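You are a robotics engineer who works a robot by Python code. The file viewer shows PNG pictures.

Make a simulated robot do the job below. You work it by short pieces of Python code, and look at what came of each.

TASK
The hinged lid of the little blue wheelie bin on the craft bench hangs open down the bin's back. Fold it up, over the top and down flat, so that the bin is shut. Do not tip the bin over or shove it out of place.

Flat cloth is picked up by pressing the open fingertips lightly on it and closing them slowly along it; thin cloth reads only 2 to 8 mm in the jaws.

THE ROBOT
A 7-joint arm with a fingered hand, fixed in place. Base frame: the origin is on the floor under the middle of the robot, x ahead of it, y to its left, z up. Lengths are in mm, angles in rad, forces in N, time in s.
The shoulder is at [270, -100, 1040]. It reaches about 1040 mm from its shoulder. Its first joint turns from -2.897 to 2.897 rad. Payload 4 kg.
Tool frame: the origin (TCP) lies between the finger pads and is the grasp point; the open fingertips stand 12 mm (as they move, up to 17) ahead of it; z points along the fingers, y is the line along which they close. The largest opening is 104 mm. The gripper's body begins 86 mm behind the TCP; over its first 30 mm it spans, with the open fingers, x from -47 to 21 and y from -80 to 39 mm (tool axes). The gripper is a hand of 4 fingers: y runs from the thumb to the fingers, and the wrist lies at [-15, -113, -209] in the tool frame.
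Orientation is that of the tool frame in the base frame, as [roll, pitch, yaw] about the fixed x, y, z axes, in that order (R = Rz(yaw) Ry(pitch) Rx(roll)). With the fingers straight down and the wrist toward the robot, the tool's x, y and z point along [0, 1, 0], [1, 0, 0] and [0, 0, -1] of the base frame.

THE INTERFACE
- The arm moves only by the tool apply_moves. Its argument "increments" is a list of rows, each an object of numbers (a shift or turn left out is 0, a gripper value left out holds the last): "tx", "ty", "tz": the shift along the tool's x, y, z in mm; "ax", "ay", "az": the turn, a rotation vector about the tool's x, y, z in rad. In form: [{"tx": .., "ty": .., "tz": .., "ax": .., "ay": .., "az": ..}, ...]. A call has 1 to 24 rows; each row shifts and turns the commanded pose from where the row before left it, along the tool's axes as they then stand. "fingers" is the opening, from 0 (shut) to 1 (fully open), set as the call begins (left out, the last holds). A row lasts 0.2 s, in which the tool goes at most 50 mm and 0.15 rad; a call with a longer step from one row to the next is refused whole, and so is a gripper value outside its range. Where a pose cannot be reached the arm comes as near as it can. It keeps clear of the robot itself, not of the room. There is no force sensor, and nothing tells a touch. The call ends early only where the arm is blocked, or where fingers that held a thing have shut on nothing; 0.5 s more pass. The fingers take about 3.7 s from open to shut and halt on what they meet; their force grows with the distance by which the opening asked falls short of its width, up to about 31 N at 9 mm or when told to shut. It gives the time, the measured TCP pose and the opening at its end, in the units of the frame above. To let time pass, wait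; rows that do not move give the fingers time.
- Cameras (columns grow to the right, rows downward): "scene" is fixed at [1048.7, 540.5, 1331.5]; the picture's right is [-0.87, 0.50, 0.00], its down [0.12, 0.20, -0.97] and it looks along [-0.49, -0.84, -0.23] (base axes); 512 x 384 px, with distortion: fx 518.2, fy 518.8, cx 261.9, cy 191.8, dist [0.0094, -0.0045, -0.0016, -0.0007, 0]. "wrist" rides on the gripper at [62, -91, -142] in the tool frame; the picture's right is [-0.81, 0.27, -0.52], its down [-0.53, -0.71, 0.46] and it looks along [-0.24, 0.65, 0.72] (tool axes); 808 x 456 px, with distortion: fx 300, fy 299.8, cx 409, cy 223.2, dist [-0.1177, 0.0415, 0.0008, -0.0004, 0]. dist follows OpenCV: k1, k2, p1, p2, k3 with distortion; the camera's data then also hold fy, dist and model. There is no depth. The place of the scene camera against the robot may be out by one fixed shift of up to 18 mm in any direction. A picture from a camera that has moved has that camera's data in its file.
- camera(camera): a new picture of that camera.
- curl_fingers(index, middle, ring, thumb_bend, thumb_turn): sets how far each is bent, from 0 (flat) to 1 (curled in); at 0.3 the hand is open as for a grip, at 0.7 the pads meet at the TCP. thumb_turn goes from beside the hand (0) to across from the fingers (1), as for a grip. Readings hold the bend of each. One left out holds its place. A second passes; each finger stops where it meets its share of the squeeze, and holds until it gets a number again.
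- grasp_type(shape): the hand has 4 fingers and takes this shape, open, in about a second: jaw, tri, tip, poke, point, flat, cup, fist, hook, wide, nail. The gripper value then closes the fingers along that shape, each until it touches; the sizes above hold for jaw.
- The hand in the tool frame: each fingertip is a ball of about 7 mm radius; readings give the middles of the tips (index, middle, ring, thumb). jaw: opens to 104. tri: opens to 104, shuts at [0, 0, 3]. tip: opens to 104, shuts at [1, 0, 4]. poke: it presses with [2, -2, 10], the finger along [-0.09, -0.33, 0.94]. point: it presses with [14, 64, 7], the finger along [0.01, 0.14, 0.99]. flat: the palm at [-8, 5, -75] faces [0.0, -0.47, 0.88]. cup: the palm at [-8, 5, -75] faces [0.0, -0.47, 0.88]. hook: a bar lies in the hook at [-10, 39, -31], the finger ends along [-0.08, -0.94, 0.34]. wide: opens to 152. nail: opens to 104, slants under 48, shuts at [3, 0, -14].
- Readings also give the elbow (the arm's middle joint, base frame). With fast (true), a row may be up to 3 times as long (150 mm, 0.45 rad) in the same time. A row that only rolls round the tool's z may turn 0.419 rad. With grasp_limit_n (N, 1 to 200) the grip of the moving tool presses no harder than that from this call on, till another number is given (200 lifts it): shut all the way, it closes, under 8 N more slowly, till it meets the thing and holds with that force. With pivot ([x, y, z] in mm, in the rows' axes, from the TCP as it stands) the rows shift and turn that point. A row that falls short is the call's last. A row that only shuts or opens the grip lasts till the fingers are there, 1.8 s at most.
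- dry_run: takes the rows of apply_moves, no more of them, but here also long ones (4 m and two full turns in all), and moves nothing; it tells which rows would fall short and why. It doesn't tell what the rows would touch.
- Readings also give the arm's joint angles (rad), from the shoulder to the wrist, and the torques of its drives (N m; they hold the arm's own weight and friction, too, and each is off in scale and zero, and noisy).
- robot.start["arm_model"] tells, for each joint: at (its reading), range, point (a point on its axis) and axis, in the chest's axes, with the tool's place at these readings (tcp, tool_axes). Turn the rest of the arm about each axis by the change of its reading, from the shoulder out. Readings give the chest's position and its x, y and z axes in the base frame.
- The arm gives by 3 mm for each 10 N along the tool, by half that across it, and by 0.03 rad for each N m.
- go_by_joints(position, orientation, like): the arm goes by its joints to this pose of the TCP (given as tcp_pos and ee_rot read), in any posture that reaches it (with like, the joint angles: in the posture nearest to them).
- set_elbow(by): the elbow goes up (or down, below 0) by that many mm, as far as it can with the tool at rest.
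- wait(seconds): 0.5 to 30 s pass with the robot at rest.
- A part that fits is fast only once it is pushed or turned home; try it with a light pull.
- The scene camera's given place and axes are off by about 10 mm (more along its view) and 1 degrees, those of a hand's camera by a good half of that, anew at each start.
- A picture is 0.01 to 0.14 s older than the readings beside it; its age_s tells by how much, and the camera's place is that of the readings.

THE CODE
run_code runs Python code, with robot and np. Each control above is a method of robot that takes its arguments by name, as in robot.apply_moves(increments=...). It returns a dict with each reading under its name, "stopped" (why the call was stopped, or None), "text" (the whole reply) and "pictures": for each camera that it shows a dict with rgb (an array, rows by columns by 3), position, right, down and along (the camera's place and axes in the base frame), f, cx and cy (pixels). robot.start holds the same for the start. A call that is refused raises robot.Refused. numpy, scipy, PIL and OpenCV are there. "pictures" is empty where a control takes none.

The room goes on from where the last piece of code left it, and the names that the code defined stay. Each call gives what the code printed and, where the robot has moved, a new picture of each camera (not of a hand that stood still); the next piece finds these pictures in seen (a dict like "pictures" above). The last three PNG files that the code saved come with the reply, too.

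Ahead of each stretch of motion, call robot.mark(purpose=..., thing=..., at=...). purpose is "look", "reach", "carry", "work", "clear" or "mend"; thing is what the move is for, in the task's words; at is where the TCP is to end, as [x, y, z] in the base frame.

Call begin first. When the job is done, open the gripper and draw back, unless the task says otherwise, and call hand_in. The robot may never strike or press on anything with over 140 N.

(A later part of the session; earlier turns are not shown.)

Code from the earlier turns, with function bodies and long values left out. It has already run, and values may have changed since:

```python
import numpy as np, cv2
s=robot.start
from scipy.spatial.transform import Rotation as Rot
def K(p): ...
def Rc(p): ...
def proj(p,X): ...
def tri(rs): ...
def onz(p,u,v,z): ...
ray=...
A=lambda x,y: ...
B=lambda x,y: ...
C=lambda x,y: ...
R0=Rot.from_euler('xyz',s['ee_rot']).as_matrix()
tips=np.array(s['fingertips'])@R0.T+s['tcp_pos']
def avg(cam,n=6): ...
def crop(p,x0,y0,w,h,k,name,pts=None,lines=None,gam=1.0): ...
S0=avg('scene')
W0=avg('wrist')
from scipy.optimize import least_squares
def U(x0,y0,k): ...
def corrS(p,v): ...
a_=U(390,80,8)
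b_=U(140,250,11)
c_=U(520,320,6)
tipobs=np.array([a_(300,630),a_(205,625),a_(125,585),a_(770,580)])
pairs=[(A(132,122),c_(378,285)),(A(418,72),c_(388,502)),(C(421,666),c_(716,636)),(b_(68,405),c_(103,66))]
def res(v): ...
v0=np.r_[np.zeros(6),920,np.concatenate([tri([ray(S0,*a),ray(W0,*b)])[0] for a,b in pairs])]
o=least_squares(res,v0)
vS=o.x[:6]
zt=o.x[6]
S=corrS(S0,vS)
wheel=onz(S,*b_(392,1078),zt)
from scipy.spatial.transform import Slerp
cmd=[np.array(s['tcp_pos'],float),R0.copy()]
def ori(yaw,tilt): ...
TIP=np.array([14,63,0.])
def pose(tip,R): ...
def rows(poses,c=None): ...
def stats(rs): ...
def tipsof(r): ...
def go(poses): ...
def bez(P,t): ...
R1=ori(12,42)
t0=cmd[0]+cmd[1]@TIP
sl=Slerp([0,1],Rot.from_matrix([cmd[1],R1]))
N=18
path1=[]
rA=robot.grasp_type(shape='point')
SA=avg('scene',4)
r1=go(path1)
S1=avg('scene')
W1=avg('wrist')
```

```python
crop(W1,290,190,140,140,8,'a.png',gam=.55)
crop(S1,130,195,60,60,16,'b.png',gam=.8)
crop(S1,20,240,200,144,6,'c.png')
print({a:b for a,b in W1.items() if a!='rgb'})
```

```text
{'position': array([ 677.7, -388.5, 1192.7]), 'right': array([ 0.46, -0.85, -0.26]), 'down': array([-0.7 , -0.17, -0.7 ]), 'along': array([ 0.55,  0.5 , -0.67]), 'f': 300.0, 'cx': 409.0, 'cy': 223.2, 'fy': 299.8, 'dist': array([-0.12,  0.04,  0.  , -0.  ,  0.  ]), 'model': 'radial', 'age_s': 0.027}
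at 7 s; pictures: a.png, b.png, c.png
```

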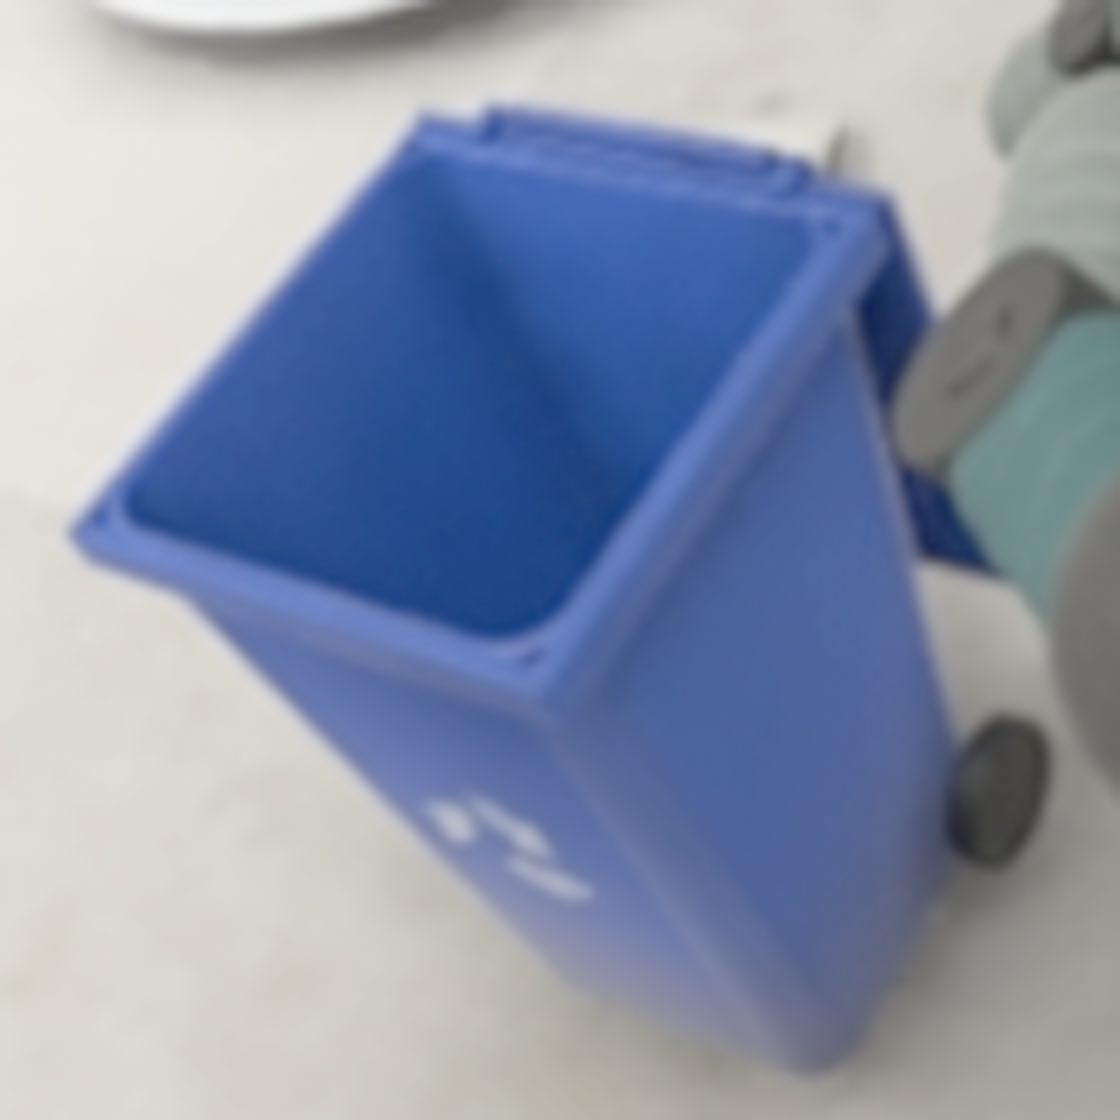

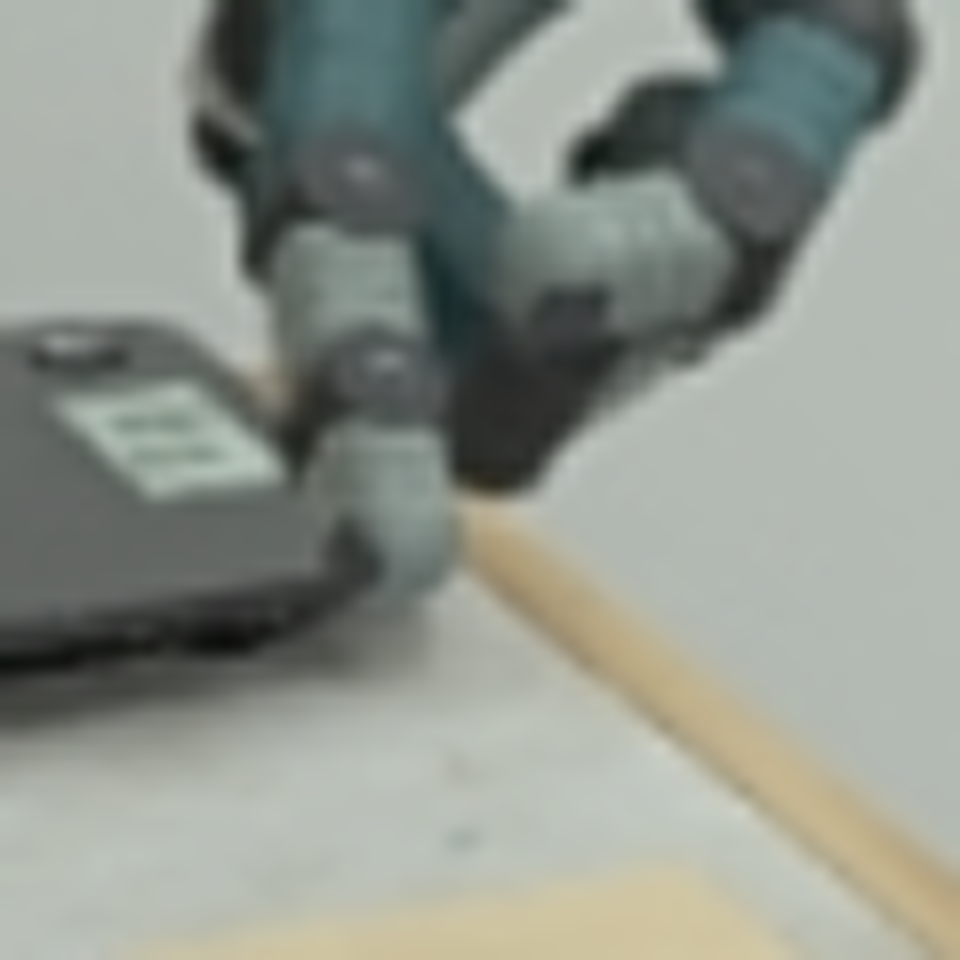

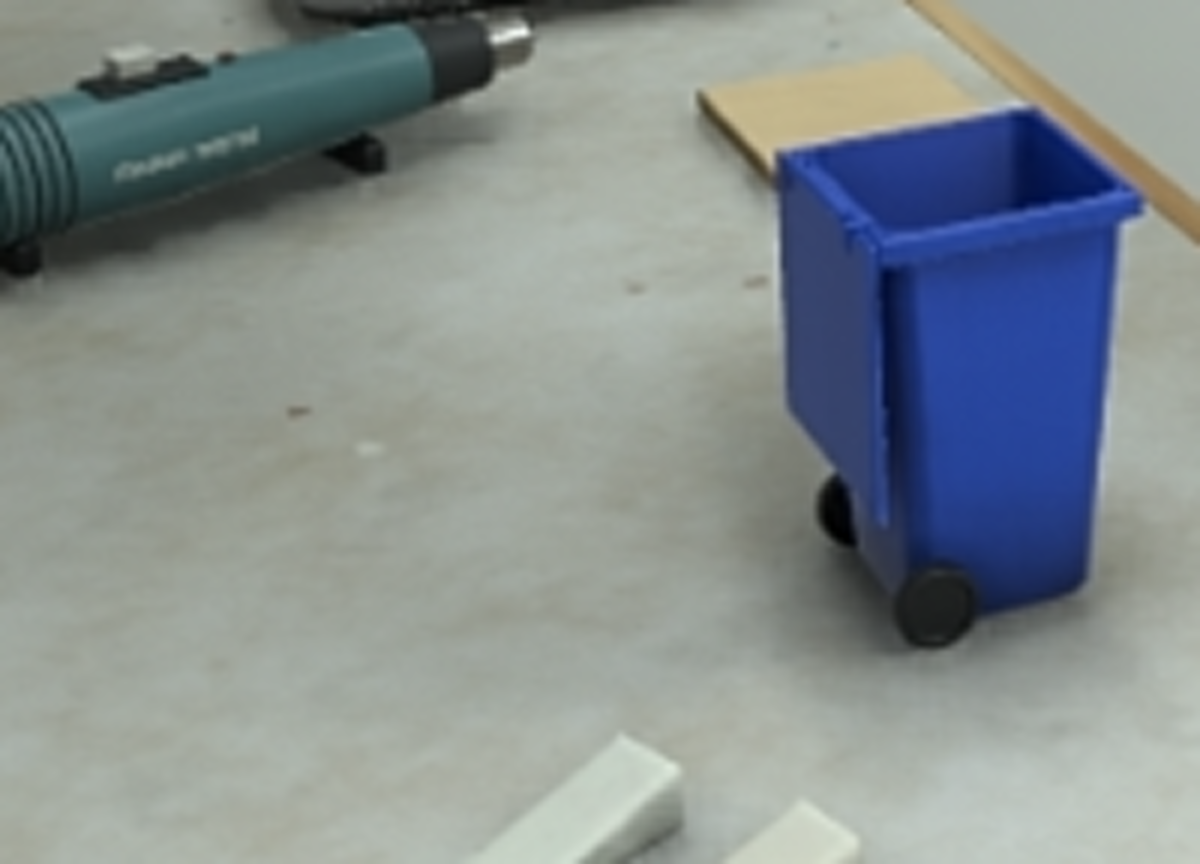

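```python
w_=U(290,190,8);f_=U(130,195,16);g_=U(20,240,6);h_=U(390,60,8)
def corrW(p,v):
    q=dict(p);R=Rc(p);q['position']=p['position']+R@v[:3];R=R@Rot.from_rotvec(v[3:6]).as_matrix()
    q['right'],q['down'],q['along']=R.T;return q
CAM={'S':S1,'W0':W0,'W1':W1}
feats=[({'S':g_(700,92),'W0':c_(378,285)},4),({'S':g_(918,54),'W0':c_(388,502)},4),({'S':f_(168,440),'W0':c_(716,636)},None),
({'S':g_(756,283),'W0':c_(103,66),'W1':B(1177,755)},0),({'W0':c_(3,124),'W1':B(1016,817)},0),({'W0':c_(163,157),'W1':B(1252,852)},4),
({'W0':B(445,255),'W1':B(362,443)},0),({'W0':B(683,263),'W1':B(543,361)},0),({'W0':B(617,215),'W1':B(505,351)},None),
({'W0':B(972,197),'W1':B(826,89)},None),({'W0':B(1030,248),'W1':B(929,74)},None),({'W0':B(681,408),'W1':B(473,488)},0)]
known=[('S',tips[i],tipobs[i],1.5) for i in range(4)]+[('S',tipsof(rA)[0],h_(314,778),1.2),('S',tipsof(rA)[3],h_(497,592),1.2),
('S',tipsof(r1)[0],f_(393,535),.6),('S',tipsof(r1)[3],f_(562,268),.8),('W1',tipsof(r1)[0],w_(1040,105),3),('W0',tips[0],B(855,430),2.5),('W0',tips[1],B(891,455),2.5),('W0',tips[2],B(932,473),2.5)]
names='cx cy yaw a b H t L phi wx wy wr'.split()
def binpts(m,zt):
    cx,cy,yaw,a,b,H,t,L,phi,wx,wy,wr=m
    P={'f-':(-a,-b,H),'f+':(-a,b,H),'b+':(a,b,H),'b-':(a,-b,H),'lt-':(a+t,-b,H),'lt+':(a+t,b,H),
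       'lb-':(a+t+L*phi,-b,H-L),'lb+':(a+t+L*phi,b,H-L),'li+':(a+L*phi,b,H-L),'li-':(a+L*phi,-b,H-L),'w+':(wx,wy,wr),'w-':(wx,-wy,wr),'wb+':(wx,wy,0)}
    R=Rot.from_euler('z',yaw).as_matrix()
    return {k:R@np.array(v)+[cx,cy,zt] for k,v in P.items()}
bobs=[('S','f-',b_(577,86)),('S','f+',b_(777,245)),('S','b+',b_(303,335)),('S','lt-',b_(106,168)),('S','lt+',b_(280,338)),('S','lb-',b_(126,640)),('S','lb+',b_(288,860)),('S','li+',b_(312,855)),('S','w+',b_(397,1005)),('S','wb+',b_(399,1079)),
('W1','f+',w_(66,533)),('W1','f-',w_(541,695)),('W1','lt+',w_(420,113)),('W1','lt-',w_(888,193)),('W1','w-',w_(1008,795))]
def cams(v): return {k:(corrS(p,v[:6]) if k[0]=='S' else corrW(p,v[6:12])) for k,p in CAM.items()}
def res(v):
    c=cams(v);r=list(v[:3]/14)+list(v[3:6]/.014)+list(v[6:9]/4)+list(v[9:12]/.008);zt=v[12]
    for k,X,o,sg in known:r+=list((proj(c[k],X)[0]-o)/sg)
    P=binpts(v[13:25],zt)
    for k,n,o in bobs:r+=list((proj(c[k],P[n])[0]-o)/(.5 if k=='S' else .8))
    for i,(f,h) in enumerate(feats):
        X=v[25+3*i:28+3*i]
        for k,o in f.items():r+=list((proj(c[k],X)[0]-o)/(.6 if k=='S' else 1.))
        if h is not None:r.append((X[2]-zt-h)/(1 if h==0 else 1.5))
    return np.array(r)
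v0=np.r_[vS,np.zeros(6),913,785,-190,0,35,35,110,3,70,0,25,35,12,np.concatenate([tri([ray(CAM[k],*o) for k,o in f.items()])[0] for f,h in feats])]
o=least_squares(res,v0,x_scale='jac');V=o.x
print(V[:3],V[3:6]*57.3,V[6:9],V[9:12]*57.3,V[12],dict(zip(names,V[13:25].round(3))));print(o.fun)
BP=binpts(V[13:25],V[12])
for k in BP:print(k,BP[k])
print(np.sqrt(np.diag(np.linalg.inv(o.jac.T@o.jac)))[:25])
E=[('f-','f+'),('f+','b+'),('b+','b-'),('b-','f-'),('lt-','lb-'),('lb-','lb+'),('lb+','lt+'),('li-','li+')]
c=cams(V)
crop(c['W1'],290,190,140,140,8,'a.png',gam=.55,lines=[proj(c['W1'],[BP[a],BP[b]]) for a,b in E],pts=proj(c['W1'],tipsof(r1)))
crop(c['S'],140,250,80,104,11,'b.png',gam=.7,lines=[proj(c['S'],[BP[a],BP[b]]) for a,b in E])
```

```text
[17.49 -5.89 -2.17] [0.19 0.45 0.68] [-3.63 -4.52 -0.94] [-0.1   0.47  0.25] 900.6453245148087 {'cx': np.float64(797.425), 'cy': np.float64(-201.738), 'yaw': np.float64(0.0), 'a': np.float64(34.97), 'b': np.float64(36.881), 'H': np.float64(117.313), 't': np.float64(3.557), 'L': np.float64(76.488), 'phi': np.float64(0.013), 'wx': np.float64(22.793), 'wy': np.float64(32.036), 'wr': np.float64(11.106)}
[ 1.25 -0.42 -0.15  0.24  0.57  0.85 -0.91 -1.13 -0.24 -0.22  1.02  0.55
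 -0.43  0.26  0.22  0.42  1.01 -0.35  0.37 -1.31 -0.03  0.41 -0.3   0.6
  0.28  0.17 -0.52 -0.44  0.47 -0.33  0.12  0.04 -0.54 -0.37 -0.25 -0.29
  0.22 -0.83 -0.55 -0.11 -0.25  0.48  0.62 -0.48 -0.64  0.84 -0.35  1.16
  0.1  -0.45  0.2  -0.63  0.11  0.15  0.17 -0.49 -0.69 -0.08  0.32 -0.02
 -0.07  0.15 -0.24  0.35  0.21 -0.39 -0.2   0.09 -0.34  0.43  0.3  -0.11
  0.75  0.36  0.32  0.54 -0.01 -0.01 -0.02  0.01  0.48 -0.3   0.16 -0.51
  0.13 -0.2  -0.41  0.21  0.03 -0.05 -0.02 -0.08 -0.57 -0.23  0.09  0.07
  0.25  0.3   0.03 -0.69 -0.49 -0.37 -1.3   0.56  1.3   0.1   0.71  0.01
 -0.01 -0.    0.02  0.57 -0.48 -0.02  0.54  0.92 -0.72 -0.05  0.73  0.05
 -0.06 -0.04  0.04 -0.02]
f- [ 762.46 -238.62 1017.96]
f+ [ 762.45 -164.86 1017.96]
b+ [ 832.39 -164.85 1017.96]
b- [ 832.4  -238.61 1017.96]
lt- [ 835.96 -238.61 1017.96]
lt+ [ 835.95 -164.85 1017.96]
lb- [ 836.99 -238.61  941.47]
lb+ [ 836.98 -164.85  941.47]
li+ [ 833.42 -164.85  941.47]
li- [ 833.43 -238.61  941.47]
w+ [ 820.21 -169.7   911.75]
w- [ 820.22 -233.77  911.75]
wb+ [ 820.21 -169.7   900.65]
[4.79 2.   3.39 0.   0.   0.01 1.13 1.01 2.01 0.   0.   0.   1.01 0.94
 1.07 0.01 0.44 0.46 0.93 0.69 0.65 0.01 0.7  1.22 1.07]
at 7 s; pictures: a.png, b.png
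```

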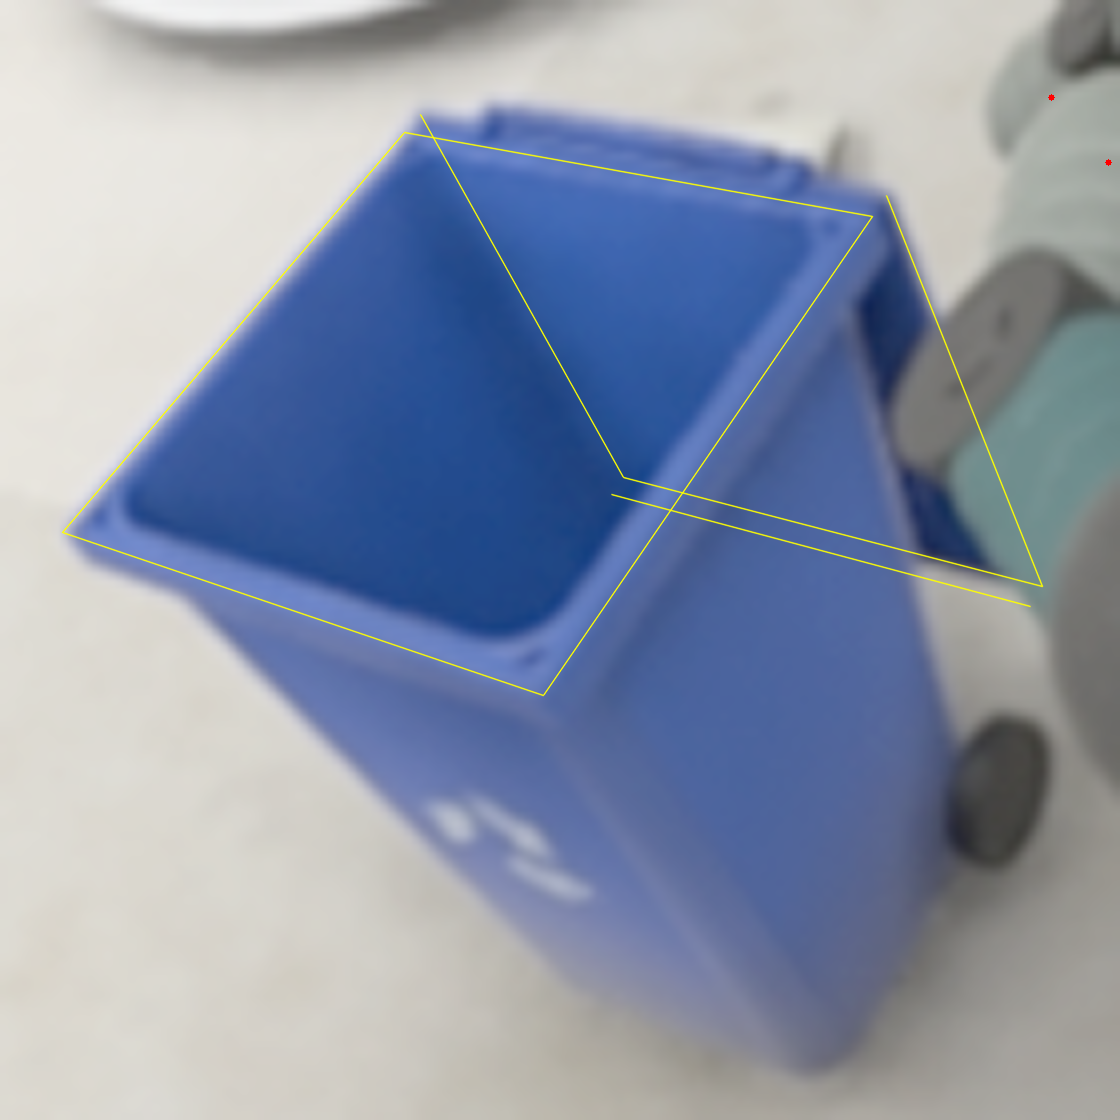

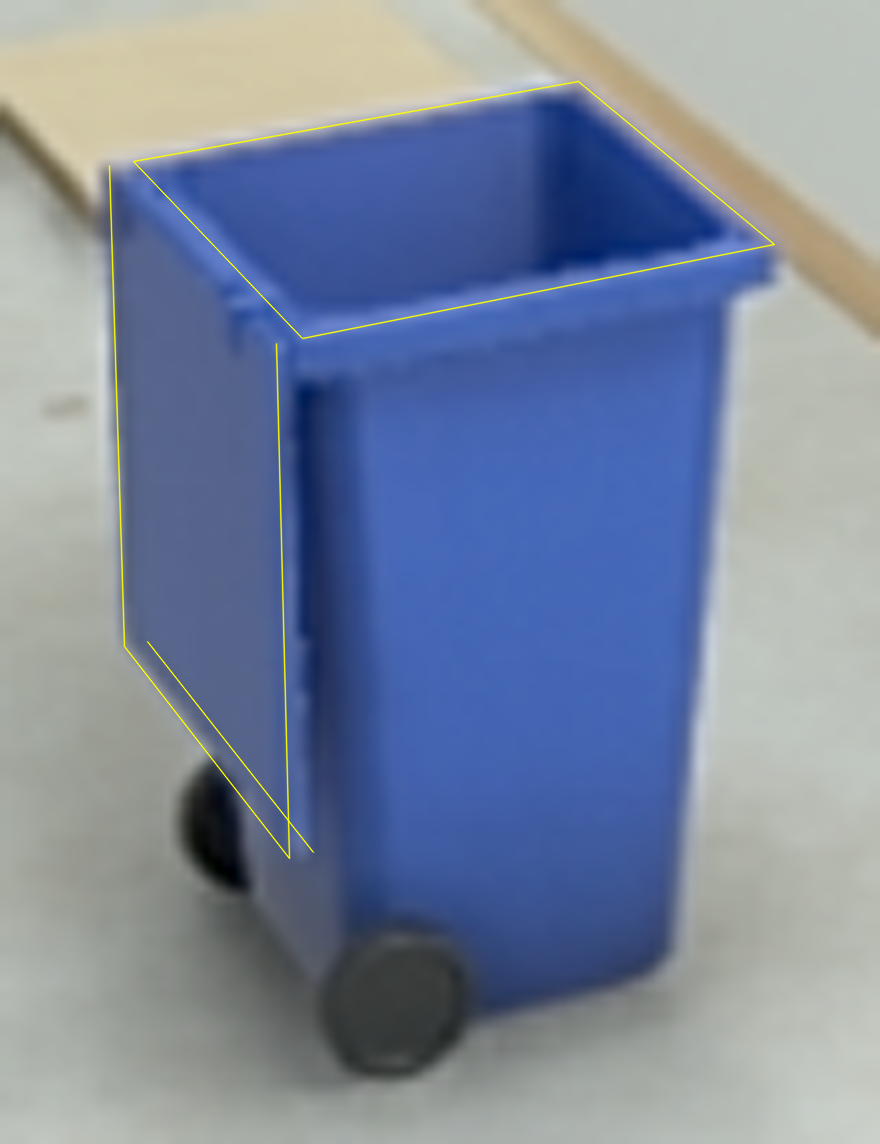

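```python
TIP=np.array(r1['fingertips'][0])
off=tipsof(r1)[0]-(cmd[0]+cmd[1]@TIP);print(off)
def P(tip,R): return pose(np.array(tip,float)-off,R)
t1=tipsof(r1)[0];N=7;path2=[]
for i in range(1,N+1):
    u=i/N;t=.4*u+.6*(3*u*u-2*u**3)
    path2.append(P(bez([t1,[814,-275,985],[820,-250,958]],t),ori(12,42-6*t)))
print(stats(rows(path2)))
robot.mark(purpose='reach',thing='hinged lid of the blue wheelie bin',at=[float(x) for x in path2[-1][0]])
r2=go(path2)
S2=avg('scene');W2=avg('wrist')
def show(S_,W_,r,box=(300,90,180,180,6)):
    cs,cw=corrS(S_,V[:6]),corrW(W_,V[6:12])
    crop(cw,*box,'a.png',gam=.55,lines=[proj(cw,[BP[a],BP[b]]) for a,b in E],pts=proj(cw,tipsof(r)[[0,3]]))
    crop(cs,100,210,130,145,8,'b.png',gam=.7,lines=[proj(cs,[BP[a],BP[b]]) for a,b in E],pts=proj(cs,tipsof(r)[[0,3]]))
show(S2,W2,r2)
```

```text
[-2.4   0.98  2.82]
(7, np.float64(22.347711427029072), np.float64(0.019356362899669105))
clock: 8.4
tcp_pos: [761.4, -272.5, 945.7]
ee_rot: [-3.141, -0.944, 1.782]
opening: 0.0
shape: point
bend: [0.29, 1.0, 1.0, 0.99, 0.87]
fingertips: [[14.0, 61.5, -0.4], [-8.9, -8.2, -57.3], [-24.3, -10.4, -61.5], [18.0, 30.9, -27.1]]
joint angles: [0.185, 0.848, -0.757, 1.819, 1.45, 1.712, -1.459]
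joint torques: [0.63, -34.98, -5.91, -7.71, 0.56, 1.12, 0.03]
elbow: [594.1, -187.6, 1300.0]
joints allow a turn about the tool's z of: [2.793, -1.92]
chest position: [272.4, -2.3, 1038.9]
chest axes: [[1.0, 0.0, -0.0019], [0.0, 1.0, 0.0015], [0.0019, -0.0015, 1.0]]
tips [[ 819.87 -251.87  957.25]
 [ 764.24 -324.7   972.1 ]
 [ 764.7  -337.32  962.1 ]
 [ 794.01 -277.14  976.16]] cmd [ 763.88 -271.5   943.62]
at 8 s; pictures: scene, wrist, a.png, b.png
```

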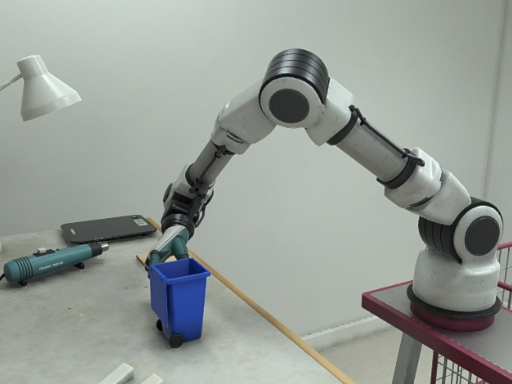

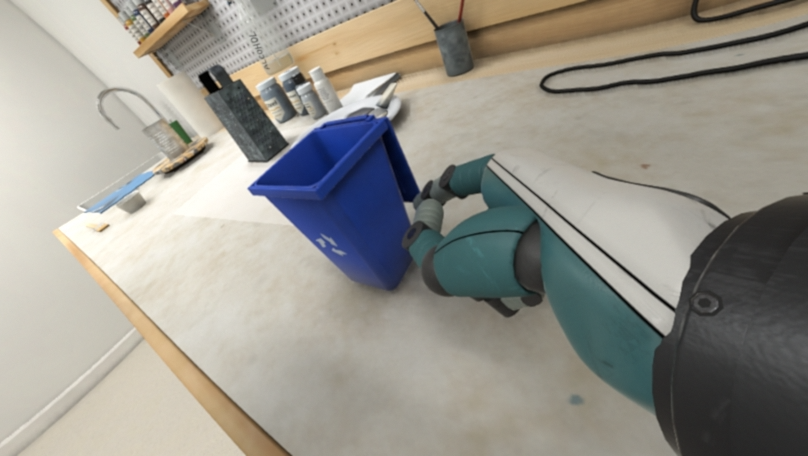

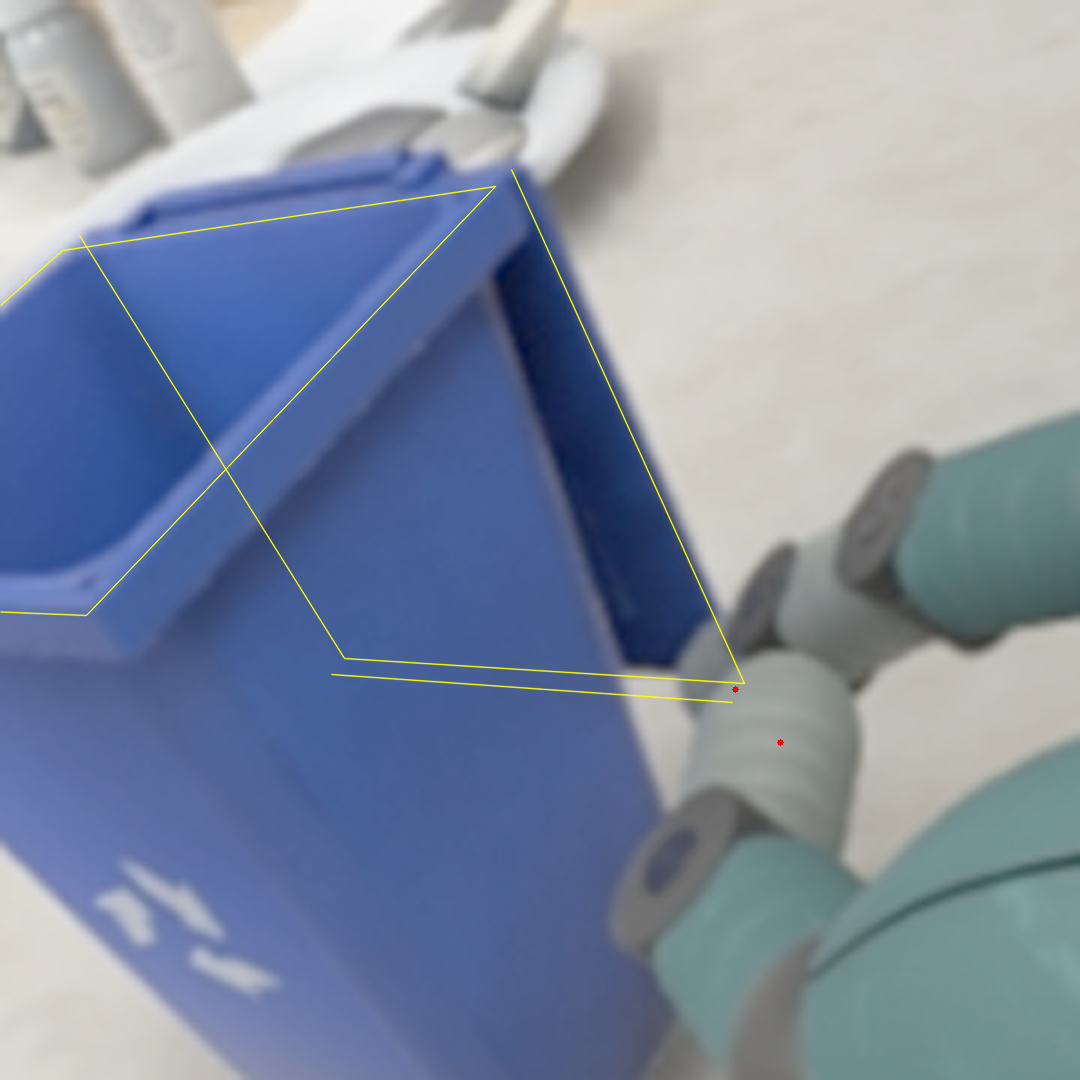

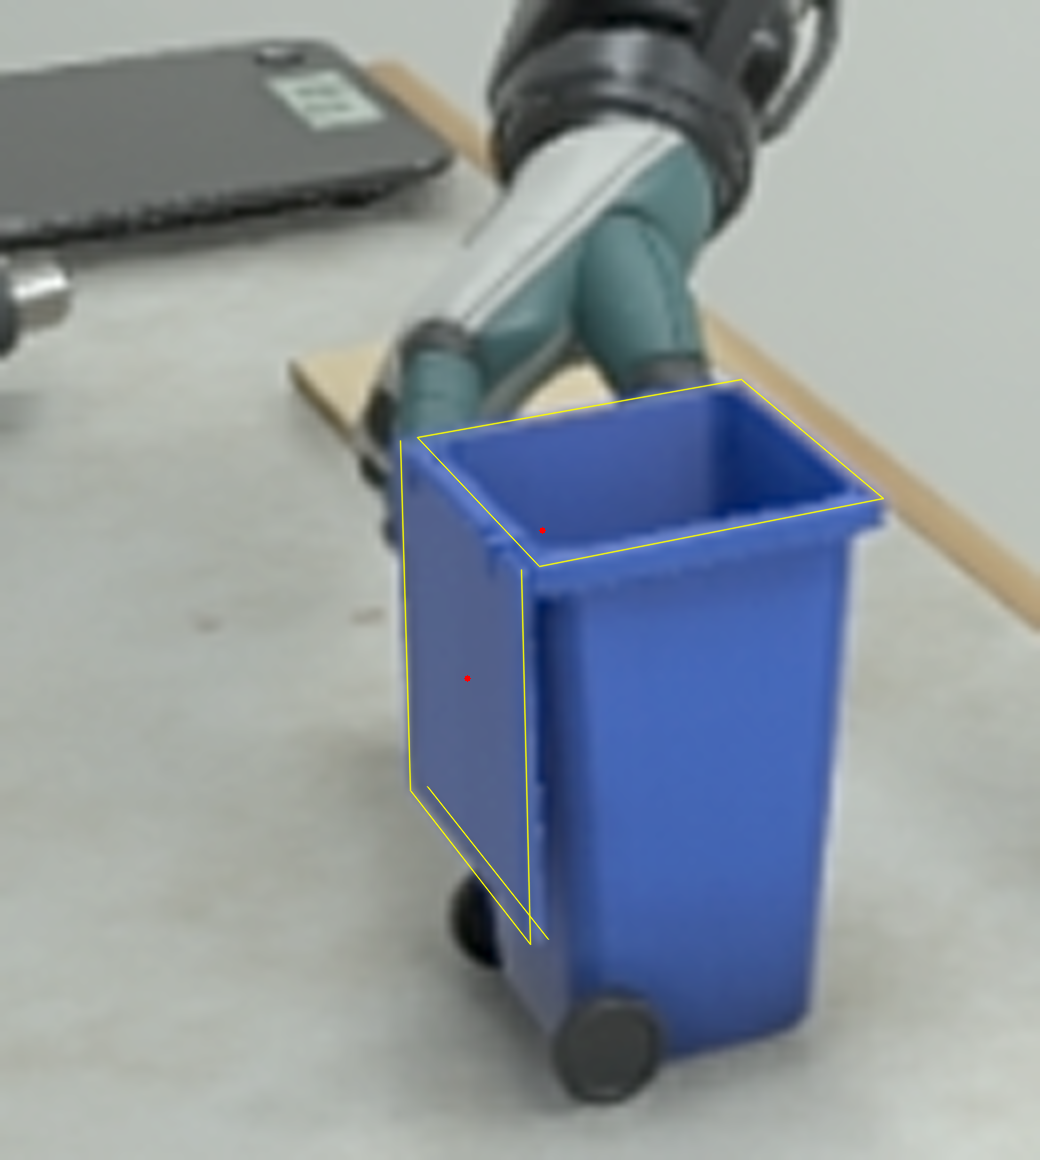

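```python
k_=U(300,90,6)
crop(W2,240,100,200,200,5,'a.png',gam=.5)
crop(W2,370,130,70,90,12,'b.png',gam=.4)
CAM['W2']=W2
bobs+=[('W2','f-',k_(92,612)),('W2','lt-',k_(522,165)),('W2','lt+',k_(88,234))]
feats[4][0]['W2']=np.array([576,400.])
def res2(v):
    c=cams(v);Pn=binpts(v[13:25],v[12]);r=list(res(v))
    for k,a,b,q in [('W2','lt-','lb-',k_(722,610)),('W2','li-','li+',k_(645,668)),('W1','li-','li+',w_(960,567))]:
        o,d=ray(c[k],*q);n=np.cross(d,Pn[b]-Pn[a]);n/=np.linalg.norm(n);r.append(n@(Pn[a]-o)/.6)
    return np.array(r)
o=least_squares(res2,V,x_scale='jac');V=o.x;print(np.abs(o.fun).max(),V[12],V[13:25])
BP=binpts(V[13:25],V[12])
for k in BP:print(k,BP[k])
c=cams(V)
for k,q1,q2 in [('W2',k_(493,285),k_(665,805)),('W1',w_(860,315),w_(955,740)),('S',b_(733,300),b_(675,955))]:
    o1,d1=ray(c[k],*q1);_,d2=ray(c[k],*q2);n=np.cross(d1,d2);n/=np.linalg.norm(n[:2])
    print(k,n,'support from centre at z955',n@(o1-np.r_[V[13:15],955]))
```

```text
1.8431140913936126 900.5218270862351 [ 797.98 -201.94    0.     35.6    36.87  117.38    2.65   75.29    0.03
   22.86   31.09   10.69]
f- [ 762.45 -238.88 1017.9 ]
f+ [ 762.31 -165.14 1017.9 ]
b+ [ 833.51 -165.   1017.9 ]
b- [ 833.66 -238.74 1017.9 ]
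lt- [ 836.31 -238.74 1017.9 ]
lt+ [ 836.16 -164.99 1017.9 ]
lb- [ 838.34 -238.73  942.61]
lb+ [ 838.2  -164.99  942.61]
li+ [ 835.55 -164.99  942.61]
li- [ 835.69 -238.74  942.61]
w+ [ 820.79 -170.8   911.21]
w- [ 820.91 -232.99  911.21]
wb+ [ 820.79 -170.8   900.52]
W2 [-0.65  0.76  0.11] support from centre at z955 -39.220890746643235
W1 [-0.62  0.78  0.13] support from centre at z955 -37.94981545321907
S [ 0.9  -0.43  0.1 ] support from centre at z955 -35.941134299092276
at 8 s; pictures: a.png, b.png
```

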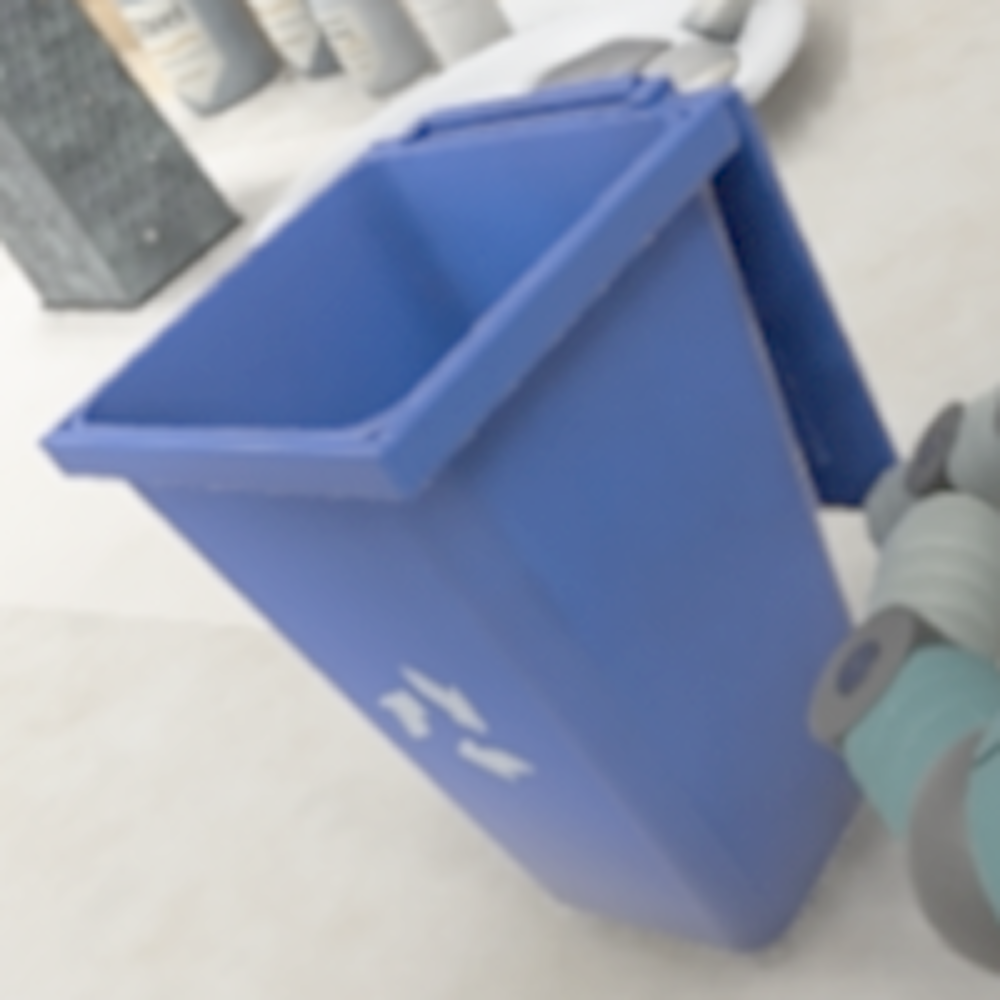

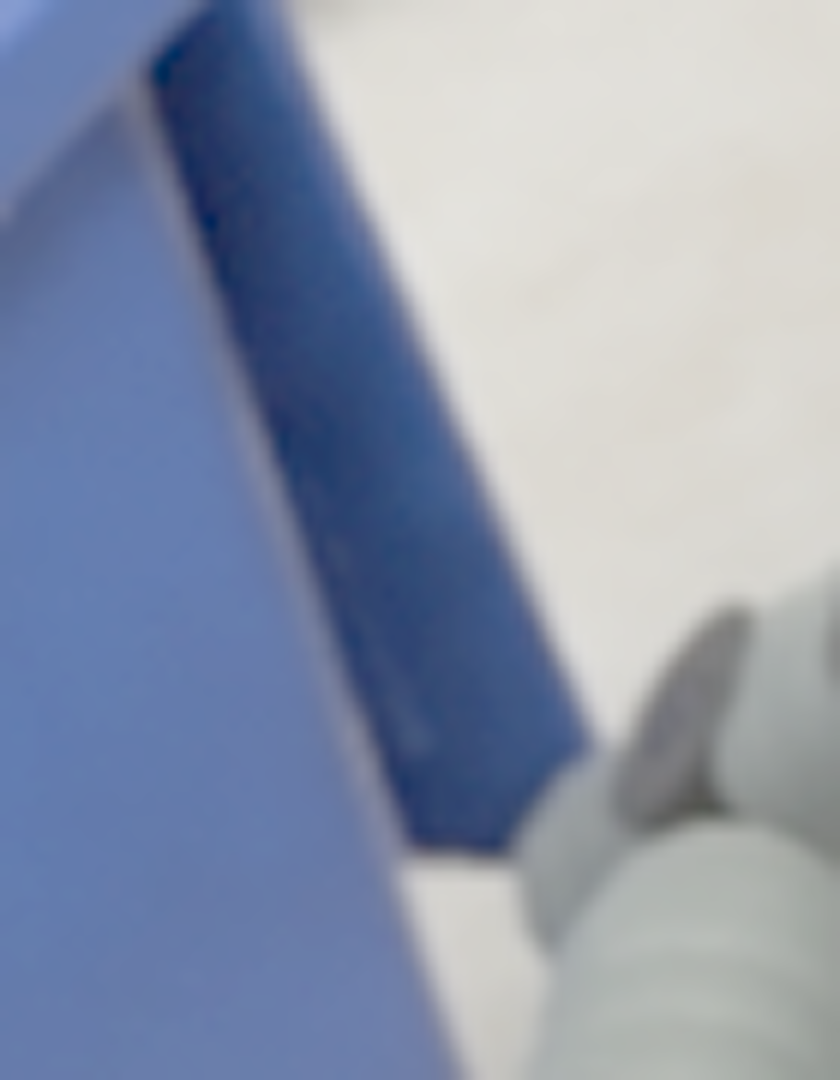

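```python
off=(off+tipsof(r2)[0]-(cmd[0]+cmd[1]@TIP))/2;print(off)
HX,HZ=836.5,1018.5
def arc(th,y=-228,r=None):
    if r is None:r=np.interp(th,[0,20,90,270],[63.5,63,58,56])
    a=np.radians(th)
    return P([HX+r*np.sin(a),y,HZ-r*np.cos(a)],ori(np.interp(th,[15,90,180],[12,14,18]),np.interp(th,[12,90,180,270],[36,18,18,26])))
R2=ori(12,36)
path3=[P(q,R2) for q in [(823,-245,956),(827.5,-240,955),(832,-237,955),(838,-234,955),(846,-231,955.7)]]+[arc(18,-229)]+[arc(t) for t in (28,39,50,60)]
print(stats(rows(path3)))
robot.mark(purpose='work',thing='hinged lid of the blue wheelie bin',at=[float(x) for x in path3[-1][0]])
r3=go(path3)
S3=avg('scene',4);W3=avg('wrist',4);show(S3,W3,r3,(220,80,280,240,4))
```

```text
[-2.46  0.04  2.44]
(10, np.float64(11.726014020189139), np.float64(0.04459928377582656))
clock: 10.8
tcp_pos: [830.6, -246.7, 976.4]
ee_rot: [3.138, -1.134, 1.809]
opening: 0.0
shape: point
bend: [0.29, 1.0, 1.0, 0.99, 0.87]
fingertips: [[14.0, 61.5, -0.4], [-8.9, -8.2, -57.3], [-24.3, -10.4, -61.5], [18.0, 30.9, -27.1]]
joint angles: [0.239, 0.892, -0.599, 1.613, 1.511, 1.763, -1.194]
joint torques: [0.41, -37.96, -4.79, -8.6, 0.68, 1.23, -0.01]
elbow: [603.3, -204.3, 1282.6]
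joints allow a turn about the tool's z of: [2.269, -1.745]
chest position: [272.5, -2.3, 1038.9]
chest axes: [[1.0, 0.0001, -0.0019], [-0.0001, 1.0, 0.0015], [0.0019, -0.0015, 1.0]]
tips [[ 889.1  -226.98  989.35]
 [ 835.56 -302.77  992.56]
 [ 835.85 -313.31  980.38]
 [ 864.55 -255.99 1004.22]] cmd [ 832.43 -247.48  973.12]
at 11 s; pictures: scene, wrist, a.png, b.png
```

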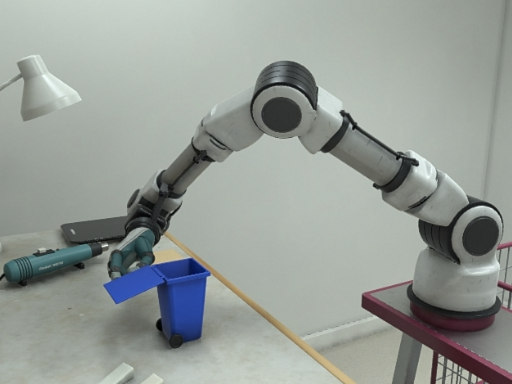

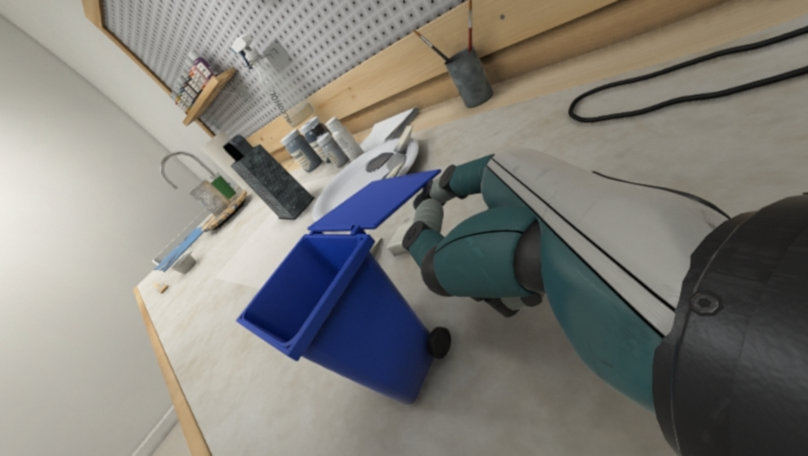

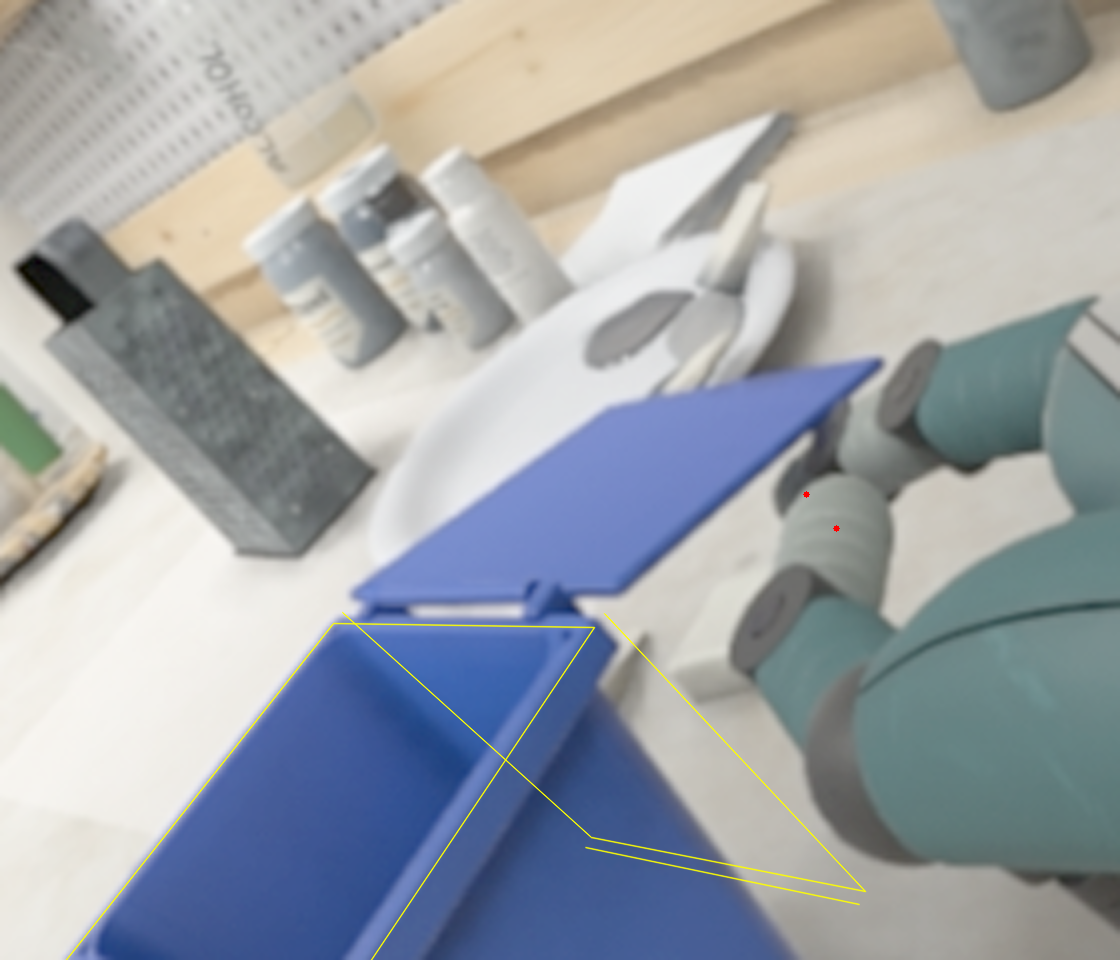

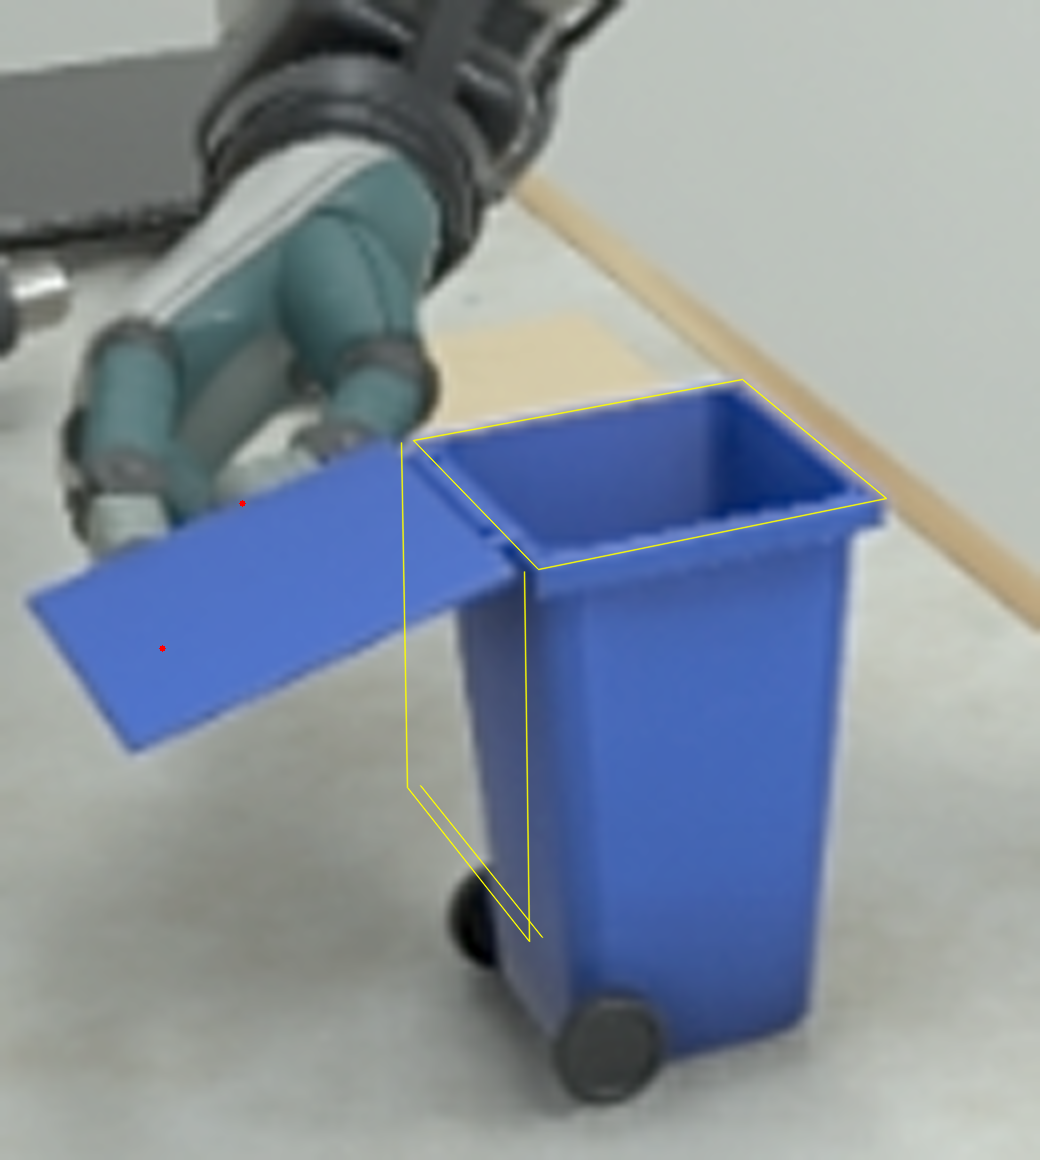

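```python
path4=[arc(t) for t in (67,78,90,102,114,126,138,149,159,168,176,184,192,200)]
print(stats(rows(path4)))
robot.mark(purpose='work',thing='hinged lid of the blue wheelie bin',at=[float(x) for x in path4[-1][0]])
r4=go(path4)
S4=avg('scene',4);W4=avg('wrist',4);show(S4,W4,r4,(260,150,280,280,4))
```

```text
(14, np.float64(12.105283018382329), np.float64(0.04865375415133745))
clock: 14.2
tcp_pos: [760.3, -250.5, 1058.1]
ee_rot: [3.134, -1.23, 1.889]
opening: 0.0
shape: point
bend: [0.29, 1.0, 1.0, 0.99, 0.87]
fingertips: [[14.0, 61.5, -0.4], [-8.9, -8.2, -57.3], [-24.3, -10.4, -61.5], [18.0, 30.9, -27.1]]
joint angles: [0.475, 0.667, -0.321, 1.716, 1.257, 1.756, -1.115]
joint torques: [0.24, -35.36, -1.73, -9.46, 0.61, 1.26, -0.02]
elbow: [522.3, -245.2, 1348.1]
joints allow a turn about the tool's z of: [2.269, -1.92]
chest position: [272.4, -2.5, 1038.9]
chest axes: [[1.0, 0.0, -0.0018], [0.0, 1.0, 0.0016], [0.0018, -0.0016, 1.0]]
tips [[ 817.5  -227.59 1071.58]
 [ 769.91 -307.26 1068.84]
 [ 770.63 -316.59 1055.73]
 [ 795.63 -259.65 1084.2 ]] cmd [ 762.4 -251.2 1056.1]
at 14 s; pictures: scene, wrist, a.png, b.png
```

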